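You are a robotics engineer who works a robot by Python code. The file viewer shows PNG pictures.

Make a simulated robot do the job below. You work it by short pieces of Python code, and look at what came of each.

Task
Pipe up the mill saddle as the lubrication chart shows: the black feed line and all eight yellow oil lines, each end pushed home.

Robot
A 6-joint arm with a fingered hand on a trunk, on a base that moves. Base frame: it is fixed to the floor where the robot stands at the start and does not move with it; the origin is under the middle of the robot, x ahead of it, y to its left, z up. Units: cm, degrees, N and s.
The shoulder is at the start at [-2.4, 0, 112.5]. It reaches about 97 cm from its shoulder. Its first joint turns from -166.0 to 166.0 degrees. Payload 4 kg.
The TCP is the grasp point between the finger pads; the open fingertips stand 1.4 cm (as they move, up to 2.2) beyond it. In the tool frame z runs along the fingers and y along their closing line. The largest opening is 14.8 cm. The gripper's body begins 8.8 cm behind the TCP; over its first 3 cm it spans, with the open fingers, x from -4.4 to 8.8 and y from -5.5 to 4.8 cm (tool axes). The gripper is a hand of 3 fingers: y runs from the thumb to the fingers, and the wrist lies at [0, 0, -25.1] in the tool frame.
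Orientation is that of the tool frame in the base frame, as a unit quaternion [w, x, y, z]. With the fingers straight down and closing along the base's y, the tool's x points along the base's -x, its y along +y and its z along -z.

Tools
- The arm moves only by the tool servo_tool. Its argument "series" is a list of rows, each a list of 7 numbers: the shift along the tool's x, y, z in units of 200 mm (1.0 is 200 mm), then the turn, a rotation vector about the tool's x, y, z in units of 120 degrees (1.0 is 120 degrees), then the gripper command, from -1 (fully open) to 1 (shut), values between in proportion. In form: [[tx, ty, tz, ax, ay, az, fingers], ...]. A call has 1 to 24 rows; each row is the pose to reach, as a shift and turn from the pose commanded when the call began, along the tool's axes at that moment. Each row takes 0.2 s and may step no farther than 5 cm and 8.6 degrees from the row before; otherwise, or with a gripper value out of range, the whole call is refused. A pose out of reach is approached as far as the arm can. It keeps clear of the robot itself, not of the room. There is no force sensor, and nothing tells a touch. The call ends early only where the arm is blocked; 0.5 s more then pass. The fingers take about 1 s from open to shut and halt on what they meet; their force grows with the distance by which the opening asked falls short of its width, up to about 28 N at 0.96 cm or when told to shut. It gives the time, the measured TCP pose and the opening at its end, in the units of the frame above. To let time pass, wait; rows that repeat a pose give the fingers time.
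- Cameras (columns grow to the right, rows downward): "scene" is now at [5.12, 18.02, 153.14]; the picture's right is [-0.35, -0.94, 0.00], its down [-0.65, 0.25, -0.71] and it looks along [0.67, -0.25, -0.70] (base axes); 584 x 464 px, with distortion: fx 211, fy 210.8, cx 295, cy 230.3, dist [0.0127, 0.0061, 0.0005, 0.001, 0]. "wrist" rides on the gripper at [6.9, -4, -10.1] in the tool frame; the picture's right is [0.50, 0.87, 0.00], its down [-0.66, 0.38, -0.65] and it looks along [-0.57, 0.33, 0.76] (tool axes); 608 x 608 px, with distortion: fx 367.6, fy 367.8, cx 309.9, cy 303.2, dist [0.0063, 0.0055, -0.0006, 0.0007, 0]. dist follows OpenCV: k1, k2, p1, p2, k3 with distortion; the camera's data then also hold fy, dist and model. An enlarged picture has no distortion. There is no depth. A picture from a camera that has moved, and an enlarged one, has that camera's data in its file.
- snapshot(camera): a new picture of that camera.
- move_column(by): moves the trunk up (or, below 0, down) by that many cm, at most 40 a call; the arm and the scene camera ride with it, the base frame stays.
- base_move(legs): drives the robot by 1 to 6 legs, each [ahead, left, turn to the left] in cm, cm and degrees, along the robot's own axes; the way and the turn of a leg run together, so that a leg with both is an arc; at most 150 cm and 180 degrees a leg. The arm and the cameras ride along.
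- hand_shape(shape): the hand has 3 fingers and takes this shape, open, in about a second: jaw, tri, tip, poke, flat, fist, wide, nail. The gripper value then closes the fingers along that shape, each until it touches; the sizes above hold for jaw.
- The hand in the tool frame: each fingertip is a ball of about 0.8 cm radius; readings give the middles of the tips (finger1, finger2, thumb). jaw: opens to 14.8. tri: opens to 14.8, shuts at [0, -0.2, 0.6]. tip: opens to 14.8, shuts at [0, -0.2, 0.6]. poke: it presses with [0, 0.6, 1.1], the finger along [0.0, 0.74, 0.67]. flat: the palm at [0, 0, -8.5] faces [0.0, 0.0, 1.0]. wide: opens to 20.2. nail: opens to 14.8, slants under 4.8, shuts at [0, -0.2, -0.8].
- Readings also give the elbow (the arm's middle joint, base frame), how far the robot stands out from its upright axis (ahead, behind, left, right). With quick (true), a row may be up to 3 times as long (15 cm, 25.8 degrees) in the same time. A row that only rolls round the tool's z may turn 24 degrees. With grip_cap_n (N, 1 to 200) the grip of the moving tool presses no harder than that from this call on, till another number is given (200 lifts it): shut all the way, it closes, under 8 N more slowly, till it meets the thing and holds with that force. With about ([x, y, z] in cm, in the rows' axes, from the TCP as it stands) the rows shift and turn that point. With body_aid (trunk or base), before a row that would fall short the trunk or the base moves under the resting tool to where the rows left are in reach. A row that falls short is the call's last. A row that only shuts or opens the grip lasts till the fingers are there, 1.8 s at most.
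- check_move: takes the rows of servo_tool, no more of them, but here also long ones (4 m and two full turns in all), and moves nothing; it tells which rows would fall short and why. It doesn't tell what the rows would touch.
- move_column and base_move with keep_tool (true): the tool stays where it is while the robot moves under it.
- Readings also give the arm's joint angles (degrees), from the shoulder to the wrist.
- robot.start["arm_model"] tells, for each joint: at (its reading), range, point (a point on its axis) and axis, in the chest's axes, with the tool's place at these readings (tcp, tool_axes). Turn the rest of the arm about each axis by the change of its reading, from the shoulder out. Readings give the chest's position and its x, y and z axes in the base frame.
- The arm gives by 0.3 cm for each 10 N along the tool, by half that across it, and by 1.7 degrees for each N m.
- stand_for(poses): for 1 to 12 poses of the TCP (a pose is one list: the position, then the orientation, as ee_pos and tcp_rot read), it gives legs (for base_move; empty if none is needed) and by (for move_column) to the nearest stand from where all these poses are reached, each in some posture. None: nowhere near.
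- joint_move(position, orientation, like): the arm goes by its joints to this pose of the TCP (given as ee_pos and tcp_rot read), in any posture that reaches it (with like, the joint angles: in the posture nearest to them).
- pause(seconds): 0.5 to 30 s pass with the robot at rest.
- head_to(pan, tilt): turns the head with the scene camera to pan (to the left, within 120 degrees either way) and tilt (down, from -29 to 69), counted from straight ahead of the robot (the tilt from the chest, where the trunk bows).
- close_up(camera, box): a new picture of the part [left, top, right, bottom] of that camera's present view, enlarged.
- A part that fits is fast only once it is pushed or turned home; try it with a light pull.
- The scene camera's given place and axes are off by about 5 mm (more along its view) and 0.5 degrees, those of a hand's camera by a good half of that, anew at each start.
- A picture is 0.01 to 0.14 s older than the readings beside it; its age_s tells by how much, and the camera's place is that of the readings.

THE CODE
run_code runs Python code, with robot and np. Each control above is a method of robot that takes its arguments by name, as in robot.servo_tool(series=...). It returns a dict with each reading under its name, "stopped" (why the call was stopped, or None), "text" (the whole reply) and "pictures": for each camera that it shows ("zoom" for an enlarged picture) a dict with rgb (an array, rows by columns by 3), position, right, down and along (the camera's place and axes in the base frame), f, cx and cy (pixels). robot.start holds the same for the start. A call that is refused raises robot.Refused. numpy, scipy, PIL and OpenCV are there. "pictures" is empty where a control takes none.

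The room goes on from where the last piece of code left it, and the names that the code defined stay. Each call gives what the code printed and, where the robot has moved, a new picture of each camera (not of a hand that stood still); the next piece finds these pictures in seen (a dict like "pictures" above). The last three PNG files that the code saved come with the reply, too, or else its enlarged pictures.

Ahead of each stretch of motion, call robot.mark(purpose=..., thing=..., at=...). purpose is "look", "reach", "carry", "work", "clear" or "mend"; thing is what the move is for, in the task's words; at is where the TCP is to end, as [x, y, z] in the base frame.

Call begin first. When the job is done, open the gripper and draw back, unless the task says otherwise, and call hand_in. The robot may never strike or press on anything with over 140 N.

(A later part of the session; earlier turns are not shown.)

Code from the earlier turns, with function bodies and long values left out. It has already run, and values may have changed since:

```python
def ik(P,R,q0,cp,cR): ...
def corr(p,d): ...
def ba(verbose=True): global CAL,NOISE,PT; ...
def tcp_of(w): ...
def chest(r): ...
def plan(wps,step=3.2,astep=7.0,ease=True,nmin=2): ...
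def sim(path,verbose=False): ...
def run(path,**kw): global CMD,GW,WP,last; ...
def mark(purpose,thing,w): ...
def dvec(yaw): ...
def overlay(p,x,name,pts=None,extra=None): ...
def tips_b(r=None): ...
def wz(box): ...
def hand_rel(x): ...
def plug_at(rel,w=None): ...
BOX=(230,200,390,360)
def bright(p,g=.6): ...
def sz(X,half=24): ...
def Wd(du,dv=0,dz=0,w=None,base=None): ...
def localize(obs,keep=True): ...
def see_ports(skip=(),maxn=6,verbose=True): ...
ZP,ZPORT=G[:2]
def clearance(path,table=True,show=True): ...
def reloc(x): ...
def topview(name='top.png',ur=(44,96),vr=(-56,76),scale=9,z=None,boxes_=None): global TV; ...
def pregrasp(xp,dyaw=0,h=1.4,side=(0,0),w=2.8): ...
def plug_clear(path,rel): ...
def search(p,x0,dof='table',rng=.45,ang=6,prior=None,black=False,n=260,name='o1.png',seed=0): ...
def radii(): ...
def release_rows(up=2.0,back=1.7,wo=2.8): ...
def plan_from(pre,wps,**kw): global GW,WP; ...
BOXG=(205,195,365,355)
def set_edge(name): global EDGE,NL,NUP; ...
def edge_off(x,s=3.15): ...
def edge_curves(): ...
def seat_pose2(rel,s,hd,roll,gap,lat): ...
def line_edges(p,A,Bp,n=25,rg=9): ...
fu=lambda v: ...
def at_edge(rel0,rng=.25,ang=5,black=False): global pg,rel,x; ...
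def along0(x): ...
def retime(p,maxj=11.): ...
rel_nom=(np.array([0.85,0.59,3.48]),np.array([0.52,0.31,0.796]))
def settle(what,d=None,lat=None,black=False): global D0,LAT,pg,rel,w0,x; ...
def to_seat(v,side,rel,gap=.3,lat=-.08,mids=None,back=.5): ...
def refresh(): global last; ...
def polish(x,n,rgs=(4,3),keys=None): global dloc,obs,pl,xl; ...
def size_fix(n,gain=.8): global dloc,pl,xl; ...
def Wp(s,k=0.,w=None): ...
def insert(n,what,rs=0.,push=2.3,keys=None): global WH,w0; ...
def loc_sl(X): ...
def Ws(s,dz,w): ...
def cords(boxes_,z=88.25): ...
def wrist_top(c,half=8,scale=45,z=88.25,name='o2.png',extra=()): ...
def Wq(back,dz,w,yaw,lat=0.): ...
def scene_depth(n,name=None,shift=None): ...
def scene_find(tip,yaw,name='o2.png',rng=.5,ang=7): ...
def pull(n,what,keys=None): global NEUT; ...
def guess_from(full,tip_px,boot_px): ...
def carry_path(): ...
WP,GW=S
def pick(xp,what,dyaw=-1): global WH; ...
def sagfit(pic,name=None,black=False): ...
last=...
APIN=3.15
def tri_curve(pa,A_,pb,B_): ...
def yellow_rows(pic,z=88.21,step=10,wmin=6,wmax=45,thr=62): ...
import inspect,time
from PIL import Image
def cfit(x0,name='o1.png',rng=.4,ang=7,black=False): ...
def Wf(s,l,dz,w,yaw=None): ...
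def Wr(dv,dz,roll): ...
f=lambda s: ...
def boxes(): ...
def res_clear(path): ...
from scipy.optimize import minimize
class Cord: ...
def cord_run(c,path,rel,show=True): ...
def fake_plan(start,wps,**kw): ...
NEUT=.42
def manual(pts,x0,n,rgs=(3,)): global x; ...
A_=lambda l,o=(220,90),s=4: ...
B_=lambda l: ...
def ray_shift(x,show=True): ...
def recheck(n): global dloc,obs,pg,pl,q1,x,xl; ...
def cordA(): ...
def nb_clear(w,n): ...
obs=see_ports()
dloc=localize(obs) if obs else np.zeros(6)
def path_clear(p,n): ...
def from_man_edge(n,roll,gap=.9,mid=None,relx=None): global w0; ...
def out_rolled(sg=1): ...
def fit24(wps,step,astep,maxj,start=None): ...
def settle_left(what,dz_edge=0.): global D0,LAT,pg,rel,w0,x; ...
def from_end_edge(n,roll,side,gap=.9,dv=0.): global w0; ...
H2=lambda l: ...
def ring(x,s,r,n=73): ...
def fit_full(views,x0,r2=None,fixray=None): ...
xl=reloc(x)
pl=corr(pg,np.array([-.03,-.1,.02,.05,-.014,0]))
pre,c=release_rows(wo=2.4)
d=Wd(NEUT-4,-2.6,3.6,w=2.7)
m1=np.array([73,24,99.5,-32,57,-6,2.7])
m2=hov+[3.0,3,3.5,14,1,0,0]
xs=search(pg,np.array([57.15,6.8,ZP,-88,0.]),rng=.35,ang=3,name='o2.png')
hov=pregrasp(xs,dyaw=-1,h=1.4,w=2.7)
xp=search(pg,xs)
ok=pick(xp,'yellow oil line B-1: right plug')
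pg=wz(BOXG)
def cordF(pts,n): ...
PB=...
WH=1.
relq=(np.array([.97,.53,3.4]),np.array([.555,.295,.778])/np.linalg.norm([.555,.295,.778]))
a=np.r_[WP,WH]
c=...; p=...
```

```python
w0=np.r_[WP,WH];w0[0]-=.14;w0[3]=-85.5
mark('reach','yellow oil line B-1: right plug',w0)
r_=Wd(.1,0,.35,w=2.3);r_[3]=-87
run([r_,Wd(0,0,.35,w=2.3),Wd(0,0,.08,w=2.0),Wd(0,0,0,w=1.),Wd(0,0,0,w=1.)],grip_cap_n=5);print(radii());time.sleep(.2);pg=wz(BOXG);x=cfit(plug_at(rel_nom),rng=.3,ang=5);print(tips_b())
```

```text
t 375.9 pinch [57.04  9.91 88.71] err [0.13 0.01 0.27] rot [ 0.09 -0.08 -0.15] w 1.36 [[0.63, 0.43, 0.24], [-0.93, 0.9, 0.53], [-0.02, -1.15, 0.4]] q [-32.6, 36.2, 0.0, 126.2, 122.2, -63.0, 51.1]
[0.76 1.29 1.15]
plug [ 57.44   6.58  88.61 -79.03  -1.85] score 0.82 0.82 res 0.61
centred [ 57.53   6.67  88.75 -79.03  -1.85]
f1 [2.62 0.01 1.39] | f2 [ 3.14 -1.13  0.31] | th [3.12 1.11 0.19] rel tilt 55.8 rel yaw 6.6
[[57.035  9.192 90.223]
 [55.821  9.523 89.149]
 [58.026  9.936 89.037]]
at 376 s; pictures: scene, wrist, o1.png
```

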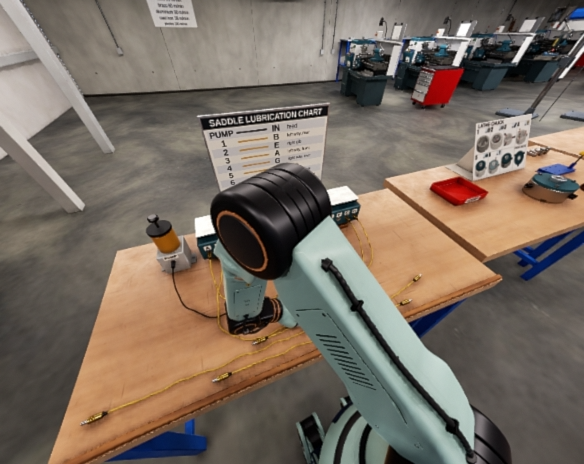

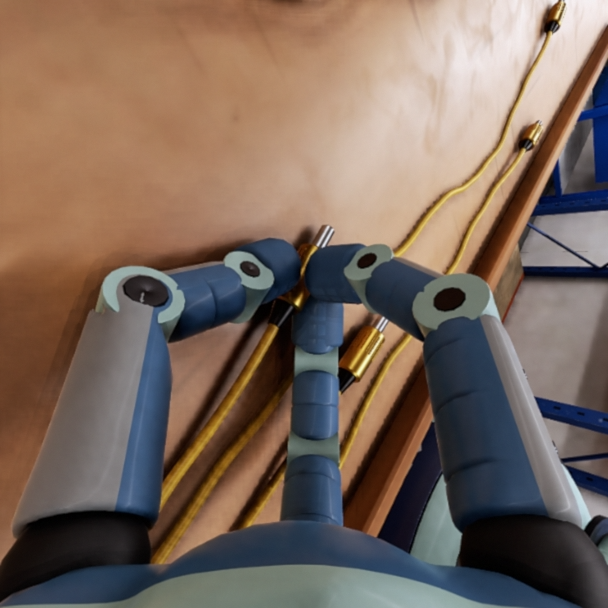

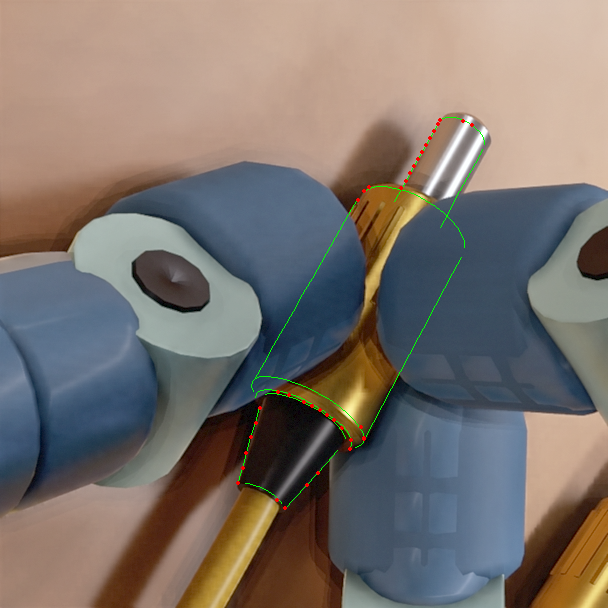

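```python
xp=np.array([57.5,6.67,ZP,-80.5,0]);gp=xp[:3]-APIN*dvec(xp[3]);print(gp)
w0=np.r_[gp[0]-.05,gp[1],88.45,-82.5,44,0,1.]
r_=np.r_[WP,2.3];r_[2]+=.35;r_[4]=50;r_[3]=-84
mark('reach','yellow oil line B-1: right plug',w0)
run([r_,Wd(0,0,.35,w=2.3),Wd(0,0,.08,w=2.0),Wd(0,0,0,w=1.),Wd(0,0,0,w=1.)],grip_cap_n=5);print(radii());time.sleep(.2);pg=wz(BOXG)
rel44=(np.array([-.6,-.35,.45])+3.2*np.array([.623,.36,.695]),np.array([.623,.36,.695]));x=cfit(plug_at(rel44),rng=.4,ang=6);print(tips_b(),hand_rel(x))
```

```text
[56.98   9.777 88.629]
t 377.5 pinch [57.08  9.73 88.68] err [ 0.15 -0.05  0.23] rot [-0.   -0.19 -0.12] w 1.64 [[0.74, 0.51, 0.29], [-1.05, 0.88, 0.53], [-0.02, -1.15, 0.4]] q [-29.2, 29.4, 0.0, 131.5, 119.6, -52.7, 47.2]
[0.9  1.37 1.15]
plug [ 57.53   6.53  88.78 -79.36   0.31] score 0.91 0.93 res 0.64
centred [ 57.53   6.52  88.76 -79.36   0.31]
f1 [2.14 0.02 1.36] | f2 [ 3.02 -1.15  0.24] | th [3.07 1.13 0.25] rel tilt 43.7 rel yaw 3.3
[[57.144  8.627 90.104]
 [55.837  9.279 88.979]
 [58.069  9.748 88.994]] (array([1.327, 0.681, 2.752]), array([0.653, 0.312, 0.69 ]))
at 378 s; pictures: scene, wrist, o1.png
```

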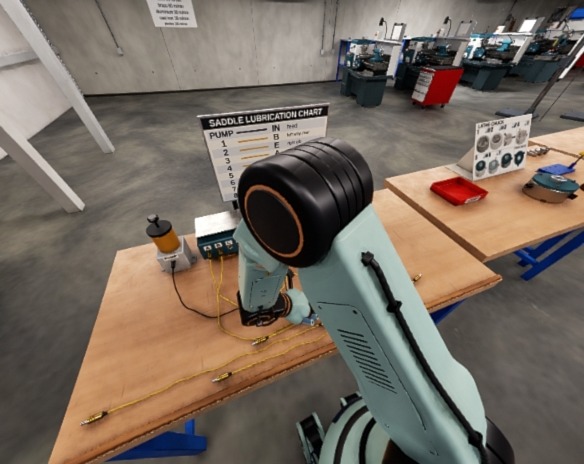

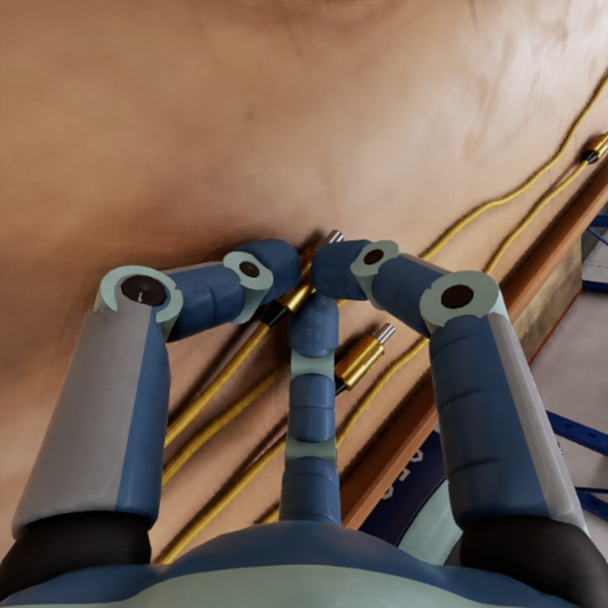

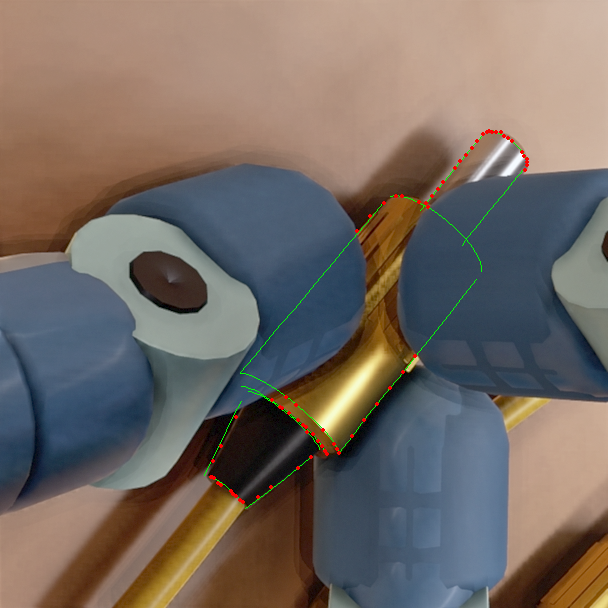

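```python
set_edge('man');WH=1.;d_=np.array([.61,.315,.727]);relq=(np.array([-.62,-.33,.5])+3.1*d_,d_/np.linalg.norm(d_));a=np.r_[WP,WH]
ws=seat_pose2(relq,6,-90.5,40,.45,-.15)
p=plan([a+[.5,-.1,3,2,0,0,0],[68,8.5,96.8,-65,44,4,1],[77.5,6.5,99.8,-68,45,16,1],ws+[-2.2,0,1.3,4,0,-6,0],ws],step=2.5,astep=6.6);p=retime(p,14);p[:,6]=WH
print(ws.round(2),sim(p));c_=clearance(p[2:]);plug_clear(p,relq)
def edge_look(relq):
    global pg,obs,dloc,pl,x,xl
    pg=wz(BOX);obs=see_ports(verbose=False);dloc=localize(obs) if obs else np.zeros(6);pl=corr(pg,dloc)
    x=cfit(plug_at(relq));xl=reloc(x);print(edge_off(xl),edge_off(xl,1.4));overlay(bright(pl),xl,'o2.png',extra=edge_curves())
if all(v[0]>.3 for v in c_.values()):
    mark('carry','yellow oil line B-1: to the manifold edge to settle the plug',ws)
    run(p,grip_cap_n=5);print(radii());time.sleep(.3);edge_look(relq)
```

```text
[ 83.86   6.04  98.2  -92.91  45.12  40.     1.  ] {'n': 17, 'err': np.float64(0.0), 'maxstep': np.float64(6.6), 'j6': (-59, -46), 'j4': 132, 'end': array([-17.,  35.,   0., 101., 101., -59.,  66.])}
clear {'manifold': (0.67, 'th', 14)}
plug clear (np.float64(0.46), 'manifold', 16)
t 381.4 pinch [84.01  5.8  97.95] err [ 0.15 -0.23 -0.25] rot [-0.12  0.13  0.11] w 1.07 [[1.11, 0.72, 0.55], [-1.07, 0.53, 0.59], [0.05, -1.27, 0.6]] q [-17.1, 35.0, 0.0, 100.7, 100.4, -58.8, 65.7]
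[1.32 1.19 1.27]
plug [ 83.89   2.84  98.3  -86.28   2.7 ] score 0.43 0.43 res 0.29
centred [ 83.85   2.96  98.66 -86.28   2.7 ]
f1 [ 1.38 -0.35  0.96] | f2 [ 2.79 -1.11 -0.52] | th [ 2.49  0.98 -0.48] rel tilt 47.3 rel yaw 6.7
(0.65, -0.08) (0.63, 0.07)
at 383 s; pictures: scene, wrist, o1.png, o2.png
```

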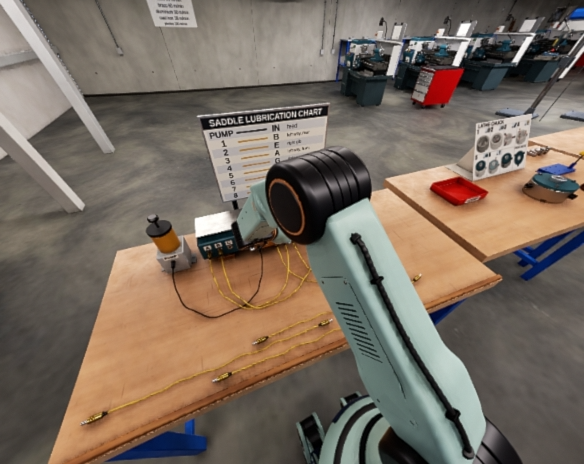

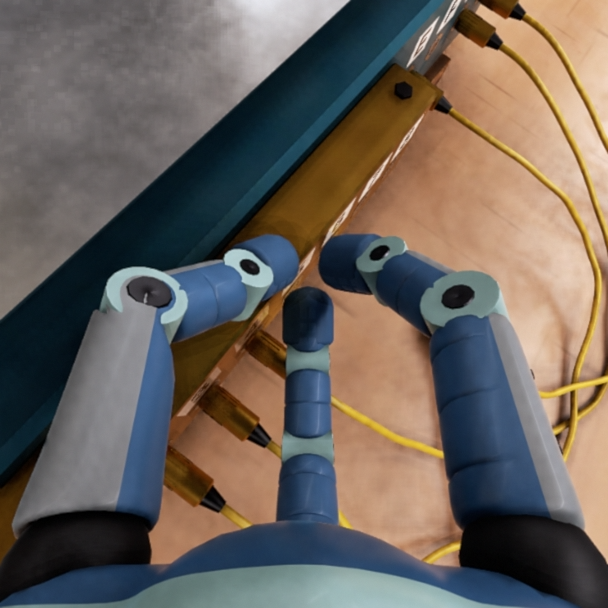

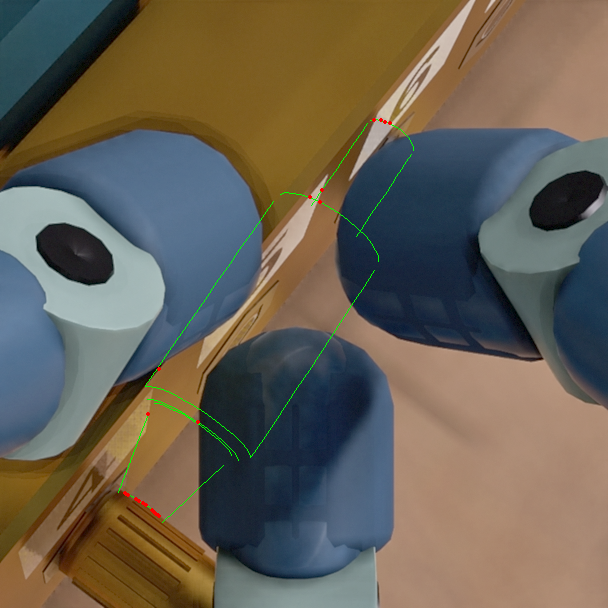

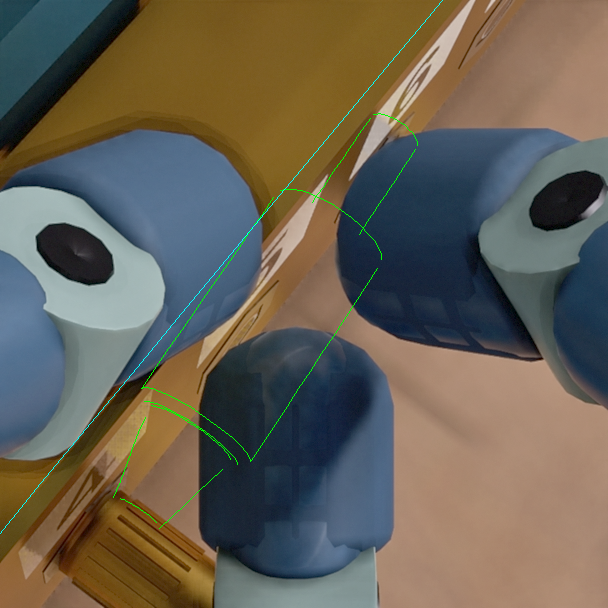

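```python
topview('o1.png',ur=(44,92),vr=(-20,55),scale=14)
Image.fromarray(bright(wz((400,380,608,608)),.7)['rgb']).save('o2.png')
```

```text
at 383 s; pictures: o1.png, o2.png
```

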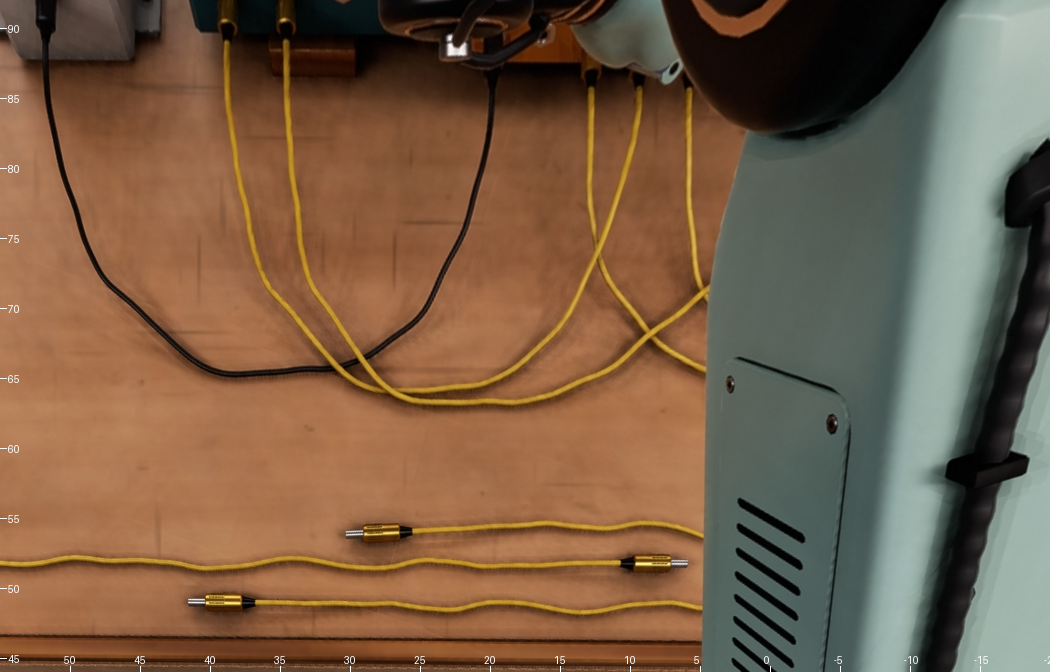

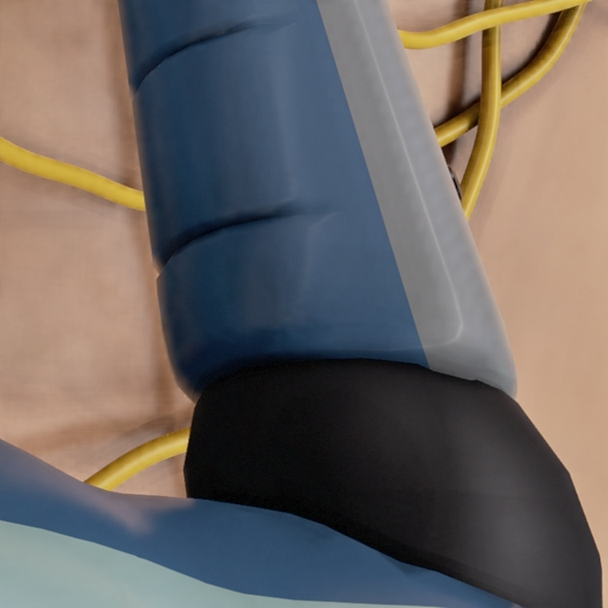

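```python
hv=np.array([71.5,4.5,97,-55,50,0,2.7]);a=np.r_[WP,GW];m1=a.copy();m1[:3]+=[-2.5,0,1.5];m1[5]=32;m1[6]=1.6
p=plan([m1,hv],step=3,astep=7.5);print(sim(p));clearance(p[1:]);path_clear(p,'5')
mark('mend','yellow oil line B-1: find and pick up the dropped plug',hv);run(p,grip_cap_n=5);time.sleep(.4)
xp=np.array([77.5,-3,ZP,-55,0]);wrist_top((74,1),half=9,scale=50,name='o2.png');topview('o1.png',ur=(55,92),vr=(-25,25),scale=20)
```

```text
{'n': 10, 'err': np.float64(0.0), 'maxstep': np.float64(9.7), 'j6': (-60, -49), 'j4': 127, 'end': array([-17.,  21.,   0., 127.,  93., -49.,  27.])}
clear {}
neighbours {}
t 385.1 pinch [71.4   4.43 97.  ] err [-0.1  -0.07 -0.  ] rot [-0.16  0.14 -0.09] w 2.71 [[1.87, 1.09, 0.55], [-1.83, 0.95, 0.63], [-0.06, -2.1, 0.57]] q [-17.0, 20.6, 0.0, 126.9, 93.4, -49.0, 26.5]
at 385 s; pictures: scene, wrist, o2.png, o1.png
```

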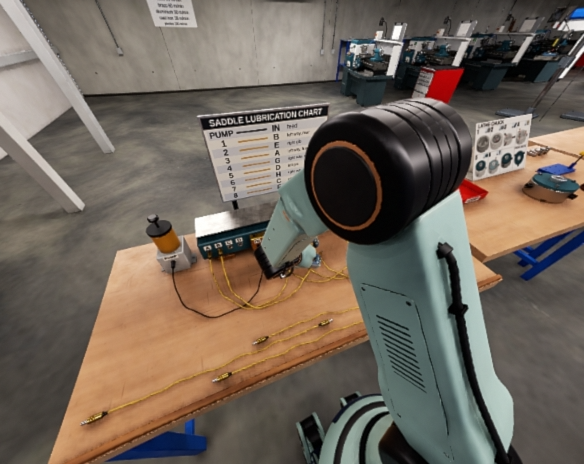

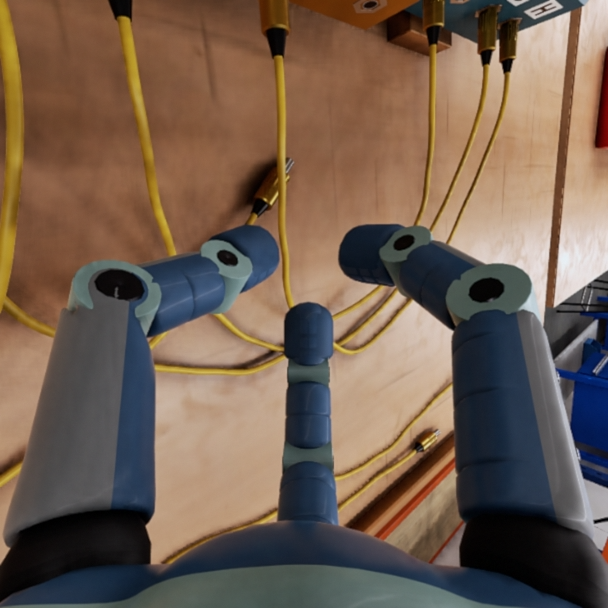

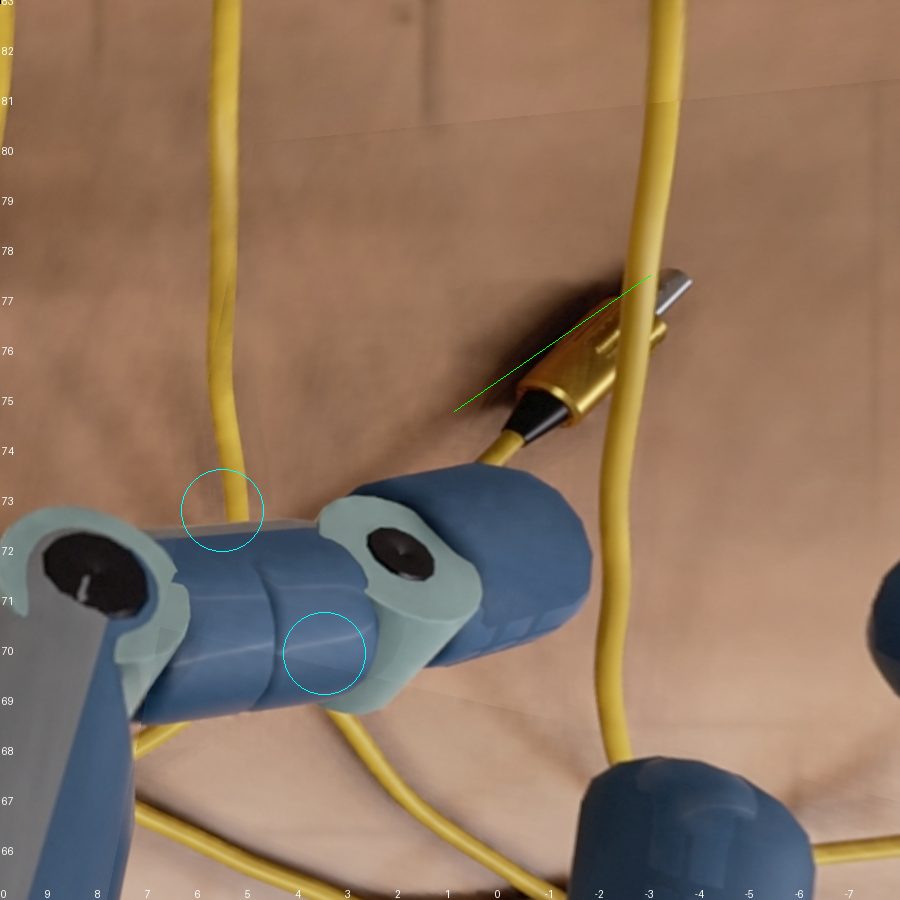

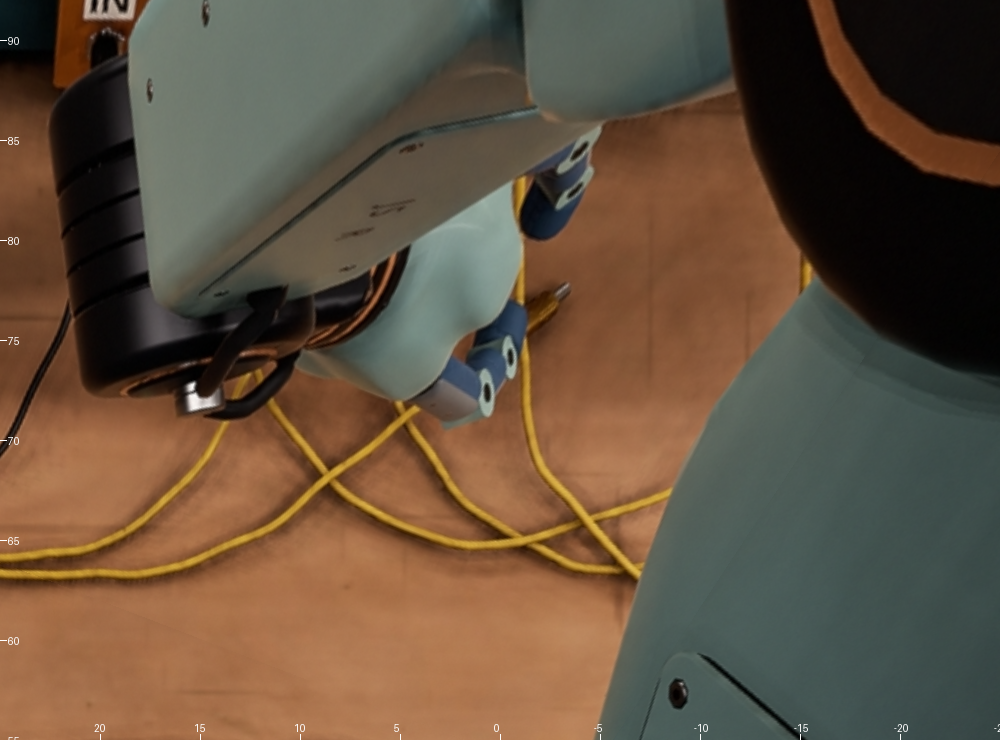

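```python
pg=wz((225,135,325,235));xs=search(pg,np.array([77.3,-3.5,ZP,-50,0.]),rng=.5,ang=7,name='o1.png')
PBc=[PT['B']+[1.3,0,0],PT['B']-[3.5,0,0],[78,33.8,92],[72,32.8,89.3],[68,30.8,88.5],[64.3,27.3,88.5],[63.3,24,88.25],[63.3,19,88.25],[64,15,88.25],[65.6,11.5,88.25],[68,8.6,88.7],[71.5,4.3,88.9],list(xs[:3]-4.8*dvec(xs[3])),list(xs[:3])]
print('length',np.linalg.norm(np.diff(np.array(PBc,float),axis=0),axis=1).sum())
def drag_sim(start,path,wp=25,mu=.7):
    c=Cord(PBc,wp=wp,mu=mu);c.X[:3]=[PT['B']+[1.3,0,0],PT['B']-[1.9,0,0],PT['B']-[3.5,0,0]];k=np.argmin(np.linalg.norm(c.X[:,:2]-start,axis=1));o0=c.X[k,:2]-start
    def go(pin):
        Xp=c.X.copy();free=np.arange(3,len(c.X))
        if pin is not None: c.X[k]=[*(pin+o0),88.25];free=free[free!=k]
        for it in range(2):
            r=minimize(c.E,c.X[free].ravel(),args=(free,Xp),jac=True,method='L-BFGS-B',options=dict(maxiter=500,maxcor=30));c.E(r.x,free,Xp);c.X[free]=r.x.reshape(-1,3);c.N=.5*c.N+.5*150*c.pen
    P=np.array([start]+path,float);go(P[0])
    for a_,b_ in zip(P,P[1:]):
        n_=int(np.linalg.norm(b_-a_)/1.)+1
        for i in range(n_): go(a_+(b_-a_)*(i+1)/n_)
    go(None);go(None);d=c.X[-1]-c.X[-2];print(start,path,'pinch',c.X[-2,:2].round(1),'heading',round(np.degrees(np.arctan2(d[1],d[0]))),'min u',c.X[:,0].min().round(1),'max v',c.X[:,1].max().round(1));return c
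import PIL.ImageDraw as ID
im=Image.new('RGB',(900,600),'white');dr=ID.Draw(im);f_=lambda X:[((55-q[1])*12,(92-q[0])*12) for q in X]
for l in([(81,14),(74,12.6),(70.5,11),(68,8.5),(66.2,6),(64.7,2),(65,-2),(67.5,-9)],[(81,7.6),(72,4.8),(67,1.8),(63.5,-4),(64,-8)],[(81,1.2),(70,-1),(66,-4),(62,-9)],[(84,37.7),(72,36),(65,30),(64.2,26),(64.5,20),(69,14.8),(81,10.8)],[(54,30.8),(54.5,17),(54.5,8),(52,-5)]): dr.line(f_(l),fill='gray',width=3)
dr.line(f_(PBc),fill='black',width=2)
for col,(s_,pa_) in zip(('red','blue','green','orange'),(((65.6,11.5),[(58,17),(57,26)]),((65.6,11.5),[(57.5,14),(57,22)]),((65.6,11.5),[(55,16),(52,22)]),((65.6,11.5),[(60,18),(58,30)]))):
    c=drag_sim(np.array(s_),pa_);dr.line(f_(c.X),fill=col,width=2);dr.line(f_(c.X[-3:]),fill=col,width=8)
im.save('o2.png')
```

```text
plug [ 77.66  -3.4   88.63 -44.75   0.  ] score 1.06 1.04 res 0.44
length 63.010512836221736
[65.6 11.5] [(58, 17), (57, 26)] pinch [65.3 11.5] heading -60 min u 54.2 max v 34.3
[65.6 11.5] [(57.5, 14), (57, 22)] pinch [66.3  8.2] heading -55 min u 54.4 max v 34.0
[65.6 11.5] [(55, 16), (52, 22)] pinch [63.1  9.7] heading -43 min u 51.7 max v 34.2
[65.6 11.5] [(60, 18), (58, 30)] pinch [65.2 15. ] heading -66 min u 54.9 max v 37.5
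at 385 s; pictures: o1.png, o2.png
```

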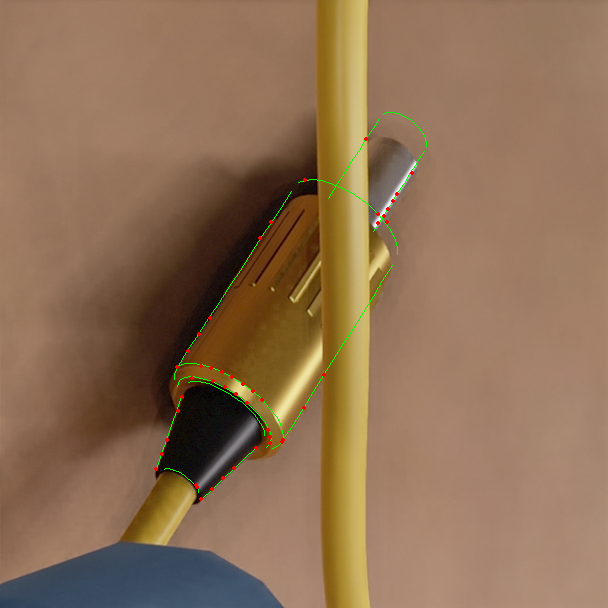

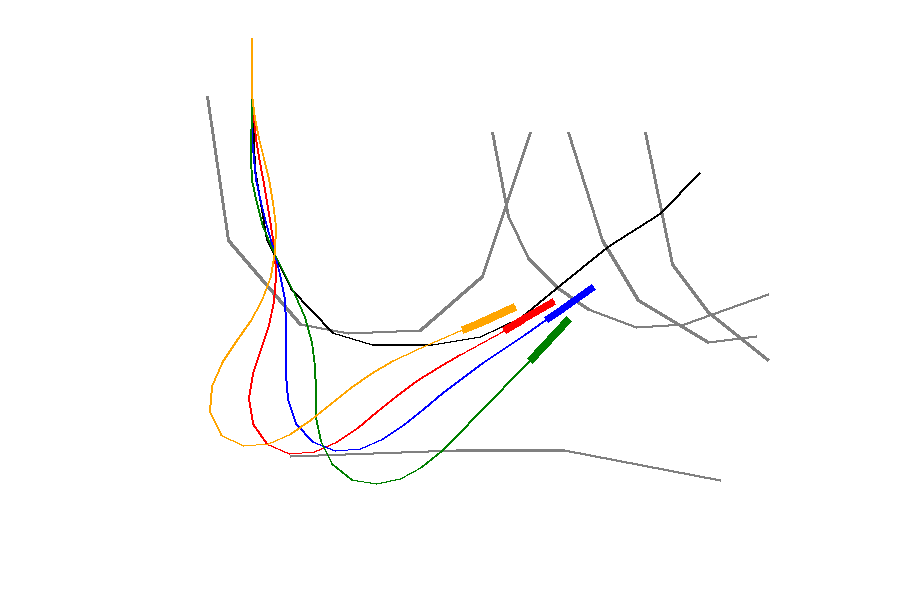

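```python
def carry_sim(start,path,wp=25,mu=.7):
    c=Cord(PBc,wp=wp,mu=mu);c.X[:3]=[PT['B']+[1.3,0,0],PT['B']-[1.9,0,0],PT['B']-[3.5,0,0]];k=np.argmin(np.linalg.norm(c.X[:,:2]-start[:2],axis=1));o0=np.r_[c.X[k,:2]-start[:2],0]
    def go(pin):
        Xp=c.X.copy();free=np.arange(3,len(c.X))
        if pin is not None: c.X[k]=pin+o0;free=free[free!=k]
        for it in range(2):
            r=minimize(c.E,c.X[free].ravel(),args=(free,Xp),jac=True,method='L-BFGS-B',options=dict(maxiter=500,maxcor=30));c.E(r.x,free,Xp);c.X[free]=r.x.reshape(-1,3);c.N=.5*c.N+.5*150*c.pen
    P=np.array([start]+path,float);go(P[0]);hs=[]
    for a_,b_ in zip(P,P[1:]):
        n_=int(np.linalg.norm(b_-a_)/1.)+1
        for i in range(n_): go(a_+(b_-a_)*(i+1)/n_)
        d=c.X[k+1]-c.X[k-1];hs.append(round(np.degrees(np.arctan2(d[1],d[0]))))
    go(None);go(None);d=c.X[-1]-c.X[-2];print(path,'cord heading',hs,'pinch',c.X[-2,:2].round(1),'heading',round(np.degrees(np.arctan2(d[1],d[0]))),'min u',c.X[:,0].min().round(1),'max v',c.X[:,1].max().round(1));return c
im=Image.new('RGB',(900,600),'white');dr=ID.Draw(im)
for l in([(81,14),(74,12.6),(70.5,11),(68,8.5),(66.2,6),(64.7,2),(65,-2),(67.5,-9)],[(81,7.6),(72,4.8),(67,1.8),(63.5,-4),(64,-8)],[(81,1.2),(70,-1),(66,-4),(62,-9)],[(84,37.7),(72,36),(65,30),(64.2,26),(64.5,20),(69,14.8),(81,10.8)],[(54,30.8),(54.5,17),(54.5,8),(52,-5)]): dr.line(f_(l),fill='gray',width=3)
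for col,pa_ in zip(('red','blue','green'),([(69,7.5,90.8),(63,11,91),(58.5,14,90.5),(57.3,20,90)],[(69,7.5,90.8),(63,10,91),(58.5,11,90.5),(57.3,16.5,90)],[(69,7.5,90.8),(63,10,91),(57.5,9.5,90.5),(57.5,16,90)])):
    c=carry_sim(np.array([70.3,5.8,88.7]),pa_);dr.line(f_(c.X),fill=col,width=2);dr.line(f_(c.X[-3:]),fill=col,width=8)
im.save('o2.png')
sp=sz(np.array([70,6,88.7]),14);Image.fromarray(bright(sp,.8)['rgb']).resize((1168,928),Image.BICUBIC).save('o1.png')
```

```text
[(69, 7.5, 90.8), (63, 11, 91), (58.5, 14, 90.5), (57.3, 20, 90)] cord heading [-40, -16, -11, -14] pinch [63.4 13.9] heading -25 min u 50.1 max v 34.2
[(69, 7.5, 90.8), (63, 10, 91), (58.5, 11, 90.5), (57.3, 16.5, 90)] cord heading [-40, -18, -16, -18] pinch [63.8 10.7] heading -34 min u 51.0 max v 34.2
[(69, 7.5, 90.8), (63, 10, 91), (57.5, 9.5, 90.5), (57.5, 16, 90)] cord heading [-40, -18, -21, -20] pinch [63.7  9.9] heading -38 min u 51.2 max v 34.2
at 385 s; pictures: o2.png, o1.png
```

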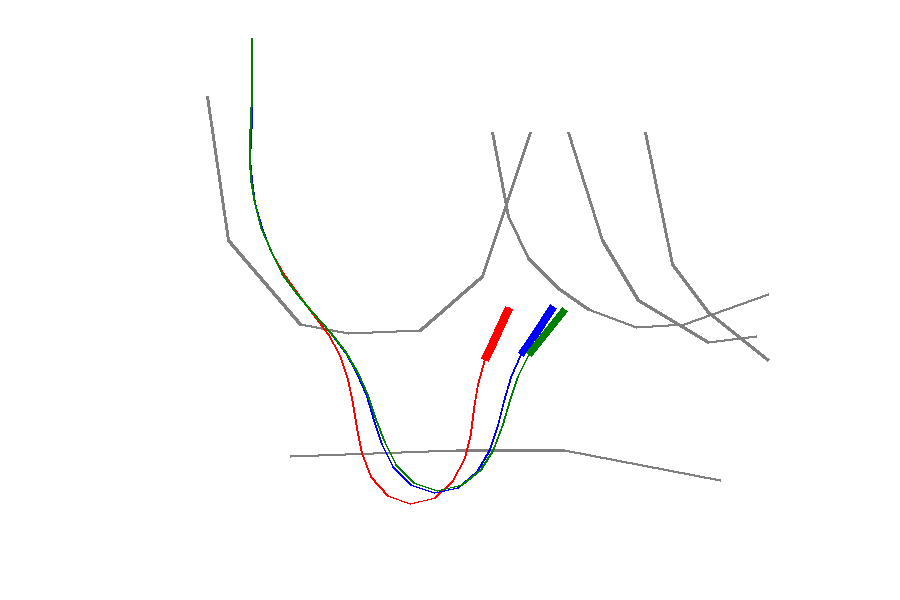

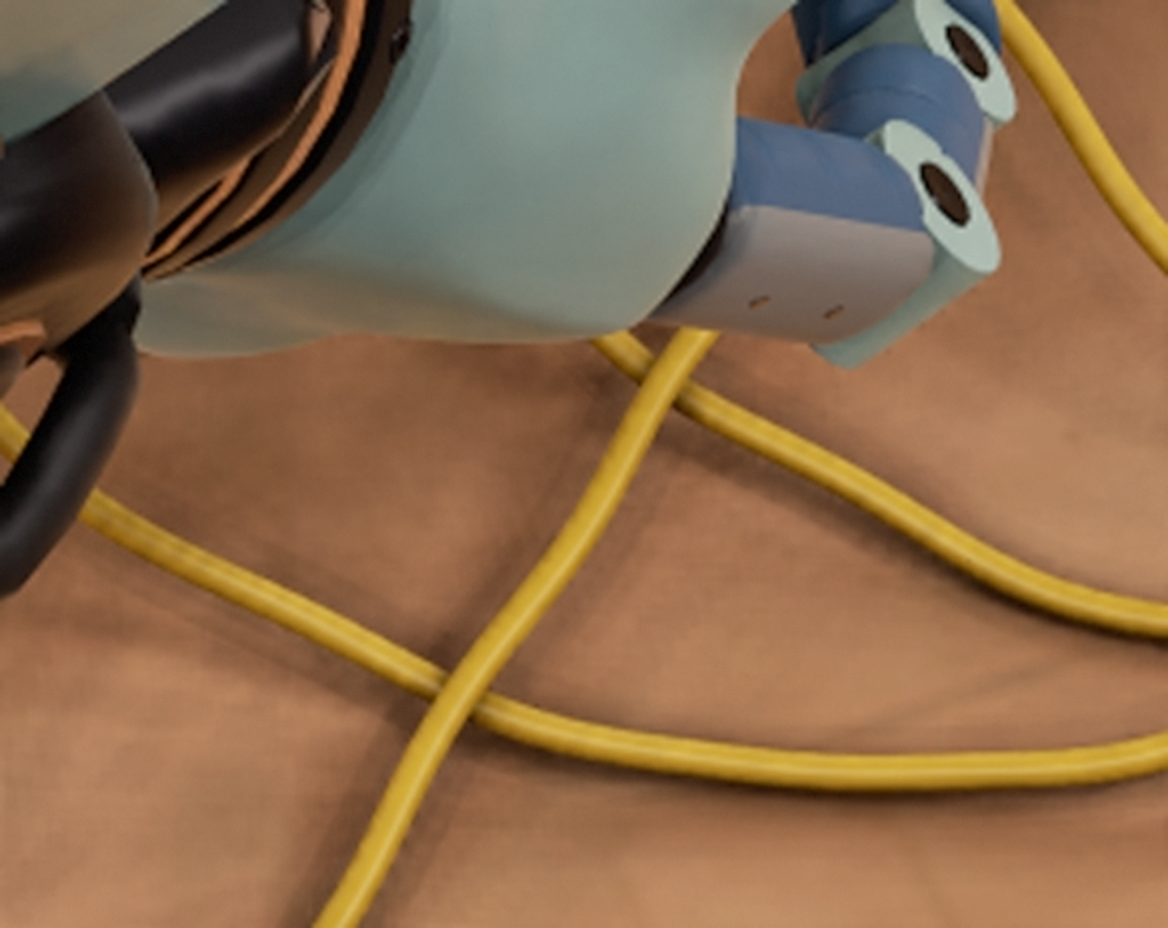

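```python
im=Image.new('RGB',(900,600),'white');dr=ID.Draw(im)
for l in([(81,14),(74,12.6),(70.5,11),(68,8.5),(66.2,6),(64.7,2),(65,-2),(67.5,-9)],[(81,7.6),(72,4.8),(67,1.8),(63.5,-4),(64,-8)],[(81,1.2),(70,-1),(66,-4),(62,-9)],[(84,37.7),(72,36),(65,30),(64.2,26),(64.5,20),(69,14.8),(81,10.8)],[(54,30.8),(54.5,17),(54.5,8),(52,-5)]): dr.line(f_(l),fill='gray',width=3)
for col,pa_ in zip(('red','blue','green','orange'),([(69,7.5,90),(65,14,90),(62,21,90),(59,22,89.5)],[(69,7.5,90),(65,13,90),(61,18,89.5),(58,19,89.2)],[(69,7.5,90),(65,15,90),(63,24,89.5),(59,21,89.2),(57.5,17,89)],[(69,7.5,90),(64,13,90),(60,20,89.3)])):
    c=carry_sim(np.array([70.3,5.8,88.7]),pa_);dr.line(f_(c.X),fill=col,width=2);dr.line(f_(c.X[-3:]),fill=col,width=8)
im.save('o2.png')
for pos,yaw in(((63.7,10),-35),((63.7,12),-50),((64,14),-40),((62,10),-60)):
    q,e=ik(*tcp_of(np.r_[pos,88.5,yaw,54,0,1]),np.array(last['joint angles']),*chest(last));print(pos,yaw,q.round(0),round(e,2))
for pos,yaw,t in(((70.3,5.8,88.5),-48,40),((59,21,90),-70,40)):
    q,e=ik(*tcp_of(np.r_[pos,yaw,t,0,1]),np.array(last['joint angles']),*chest(last));print(pos,yaw,q.round(0),round(e,2))
```

```text
[(69, 7.5, 90), (65, 14, 90), (62, 21, 90), (59, 22, 89.5)] cord heading [-43, -20, -5, -2] pinch [66.1 16.9] heading -13 min u 51.0 max v 34.1
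[(69, 7.5, 90), (65, 13, 90), (61, 18, 89.5), (58, 19, 89.2)] cord heading [-43, -21, -12, -9] pinch [65.3 14.1] heading -25 min u 51.0 max v 34.1
[(69, 7.5, 90), (65, 15, 90), (63, 24, 89.5), (59, 21, 89.2), (57.5, 17, 89)] cord heading [-43, -19, -3, 7, 2] pinch [66.  16.8] heading 1 min u 51.1 max v 34.0
[(69, 7.5, 90), (64, 13, 90), (60, 20, 89.3)] cord heading [-43, -19, -12] pinch [66.3 13.9] heading -23 min u 51.6 max v 34.1
(63.7, 10) -35 [-27.  33.   0. 146.  60. -60.  64.] 0.0
(63.7, 12) -50 [-33.  34.   0. 136.  86. -58.  55.] 0.0
(64, 14) -40 [-35.  34.   0. 139.  75. -58.  58.] 0.0
(62, 10) -60 [-32.  35.   0. 134.  95. -58.  54.] 0.0
(70.3, 5.8, 88.5) -48 [-13.  28.   0. 129.  80. -36.  35.] 0.0
(59, 21, 90) -70 [-42.  29.   0. 124. 125. -55.  38.] 0.0
at 385 s; pictures: o2.png
```

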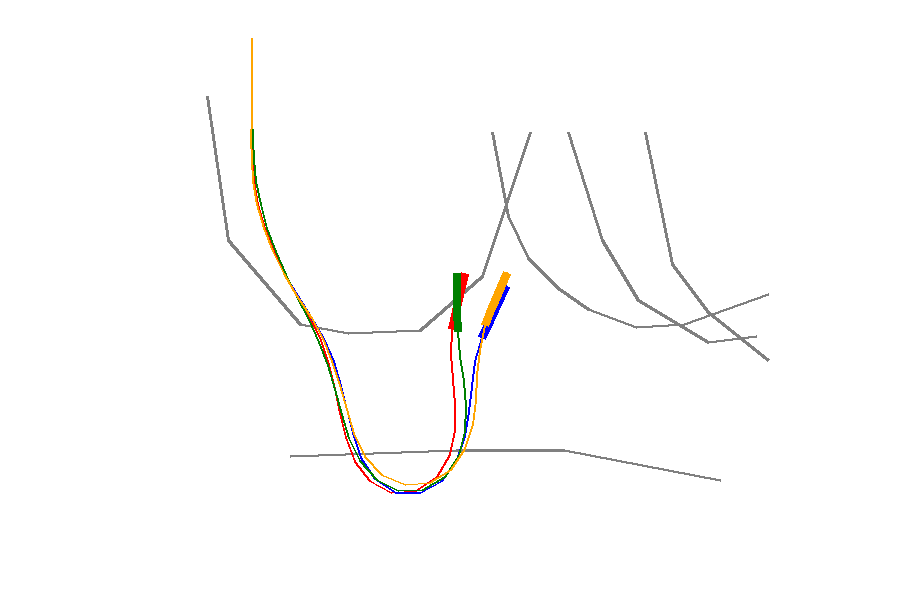

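```python
hv=np.array([65.6,11.6,90.6,-60,28,0,2.2]);a=np.r_[WP,GW];m=(a+hv)/2;m[2]+=1.0
p=plan([m,hv],step=3,astep=7);print(sim(p));clearance(p);path_clear(p,'5')
mark('mend','yellow oil line B-1: slide the dropped plug out by its cord',hv);run(p,grip_cap_n=5);time.sleep(.4)
wrist_top((66,11),half=8,scale=55,z=88.3,name='o2.png');print(tips_b())
```

```text
{'n': 6, 'err': np.float64(0.0), 'maxstep': np.float64(6.7), 'j6': (-48, -34), 'j4': 127, 'end': array([-19.,  22.,   0., 127., 118., -34.,  14.])}
clear {}
neighbours {}
t 386.8 pinch [65.53 11.33 90.5 ] err [-0.07 -0.27 -0.1 ] rot [-0.05  0.12 -0.05] w 2.3 [[1.67, 0.88, 0.44], [-1.67, 0.88, 0.48], [0.01, -1.97, 0.5]] q [-18.7, 21.5, 0.0, 127.4, 118.0, -34.4, 13.9]
[[66.79   9.295 91.896]
 [64.074 10.656 90.508]
 [66.958 12.277 90.496]]
at 387 s; pictures: scene, wrist, o2.png
```

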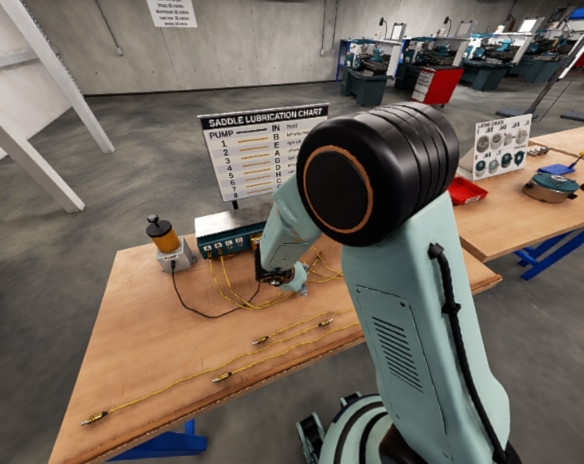

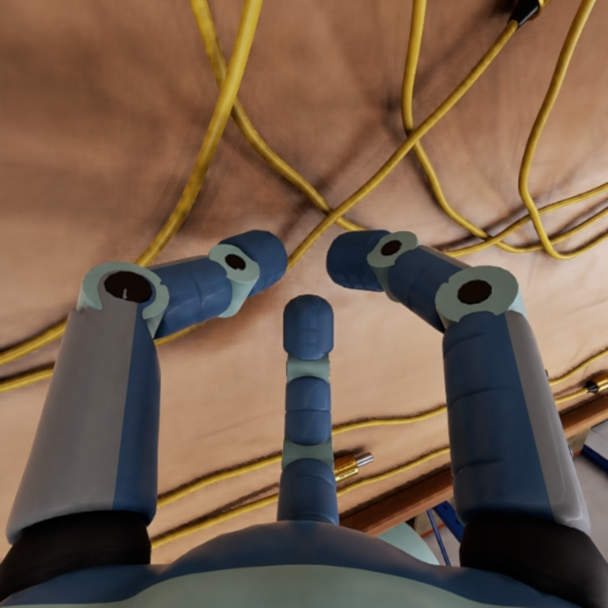

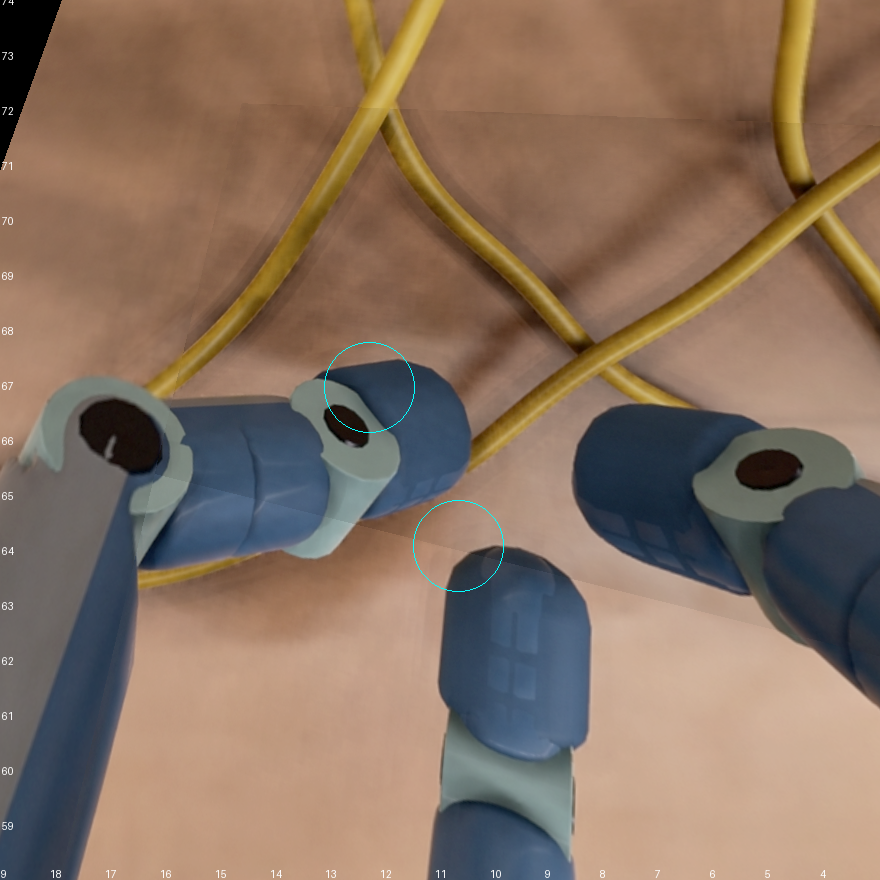

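```python
pw_=wz((260,110,440,290));Image.fromarray(bright(pw_,.8)['rgb']).save('o1.png')
f2z=lambda l:[((a-260)*608/180,(b-110)*608/180) for a,b in l]
poly=[(a/2,b/2) for a,b in[(700,330),(665,385),(620,465),(560,570),(500,645),(465,695),(420,765),(380,845),(340,920)]]
print(tri_curve(pw_,f2z([(291,261),(310,240),(332,218),(355,199),(380,175),(413,139)]),sp,poly).round(2))
poly2=[(a/2,b/2) for a,b in[(90,507),(250,590),(430,683),(520,722),(700,758),(880,773),(1150,750)]]
print(tri_curve(pw_,f2z([(270,156),(300,183),(322,203),(350,227)]),sp,poly2).round(2))
```

```text
[[66.08 10.53 88.98  0.  ]
 [66.87  9.67 89.09  0.01]
 [67.65  8.67 89.17  0.  ]
 [68.31  7.66 89.29  0.  ]
 [69.15  6.55 89.38  0.01]
 [70.39  5.1  89.47  0.  ]]
[[70.28 11.2  89.51  0.  ]
 [69.15  9.9  88.93  0.01]
 [68.14  8.75 88.41  0.01]
 [66.93  7.46 88.52  0.01]]
at 387 s; pictures: o1.png
```

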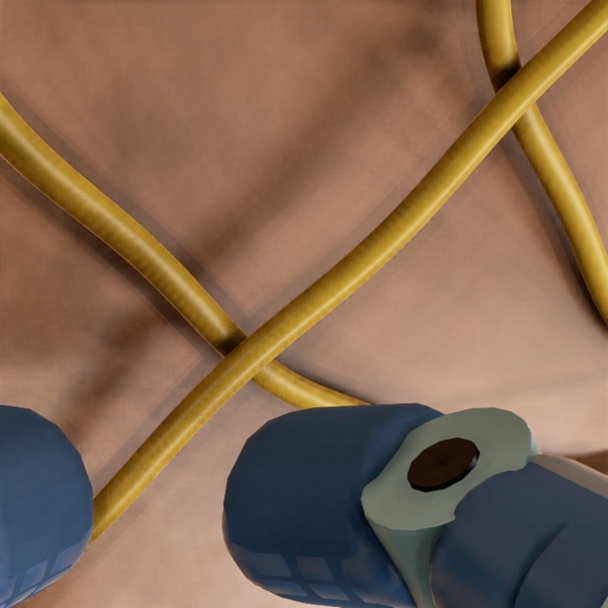

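```python
def carry_sim2(start,path,hold,wp=25,mu=.7):
    c=Cord(PBc,wp=wp,mu=mu);c.X[:3]=[PT['B']+[1.3,0,0],PT['B']-[1.9,0,0],PT['B']-[3.5,0,0]];k=np.argmin(np.linalg.norm(c.X[:,:2]-start[:2],axis=1));o0=np.r_[c.X[k,:2]-start[:2],0]
    def go(pin):
        Xp=c.X.copy();free=np.arange(3,len(c.X))
        if pin is not None:
            c.X[k]=pin[:3]+o0;free=free[free!=k]
            if hold: c.X[k+1]=c.X[k]+2.096*dvec(pin[3]);free=free[free!=k+1]
        for it in range(2):
            r=minimize(c.E,c.X[free].ravel(),args=(free,Xp),jac=True,method='L-BFGS-B',options=dict(maxiter=500,maxcor=30));c.E(r.x,free,Xp);c.X[free]=r.x.reshape(-1,3);c.N=.5*c.N+.5*150*c.pen
    P=np.array([start]+path,float);go(P[0])
    for a_,b_ in zip(P,P[1:]):
        n_=int(np.linalg.norm(b_[:3]-a_[:3])/1.)+1
        for i in range(n_): go(a_+(b_-a_)*(i+1)/n_)
    go(None);go(None);d=c.X[-1]-c.X[-2];print(hold,path[-1],'pinch',c.X[-2,:2].round(1),'heading',round(np.degrees(np.arctan2(d[1],d[0]))),'min u',c.X[:,0].min().round(1),'max v',c.X[:,1].max().round(1));return c
im=Image.new('RGB',(900,600),'white');dr=ID.Draw(im)
for l in([(81,14),(74,12.6),(70.5,11),(68,8.5),(66.2,6),(64.7,2),(65,-2),(67.5,-9)],[(81,7.6),(72,4.8),(67,1.8),(63.5,-4),(64,-8)],[(81,1.2),(70,-1),(66,-4),(62,-9)],[(84,37.7),(72,36),(65,30),(64.2,26),(64.5,20),(69,14.8),(81,10.8)],[(54,30.8),(54.5,17),(54.5,8),(52,-5)]): dr.line(f_(l),fill='gray',width=3)
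for col,pa_ in zip(('red','blue','green'),([(64.5,12.5,89.8,-56),(60,18,89.8,-65),(55.5,21,90.3,-72),(55,26,90.3,-76)],[(64.5,12.5,89.8,-56),(60,17,89.8,-65),(54,19,90.5,-72),(53.5,24,90.5,-75)],[(64.5,12.5,89.8,-56),(60,19,89.8,-65),(56.5,26,90,-72)])):
  for hold in(0,1):
    c=carry_sim2(np.array([65.6,11.1,88.8,-54]),pa_,hold);dr.line(f_(c.X),fill=col,width=1+hold);dr.line(f_(c.X[-3:]),fill=col,width=8)
im.save('o2.png')
```

```text
0 (55, 26, 90.3, -76) pinch [64.4 12.9] heading -55 min u 52.4 max v 34.1
1 (55, 26, 90.3, -76) pinch [63.3 12.4] heading -53 min u 52.8 max v 34.0
0 (53.5, 24, 90.5, -75) pinch [63.8 11.6] heading -49 min u 51.7 max v 34.1
1 (53.5, 24, 90.5, -75) pinch [62.8 11.1] heading -47 min u 51.9 max v 34.1
0 (56.5, 26, 90, -72) pinch [65.8 12.8] heading -57 min u 53.4 max v 34.0
1 (56.5, 26, 90, -72) pinch [64.9 12.3] heading -55 min u 53.8 max v 34.5
at 387 s; pictures: o2.png
```

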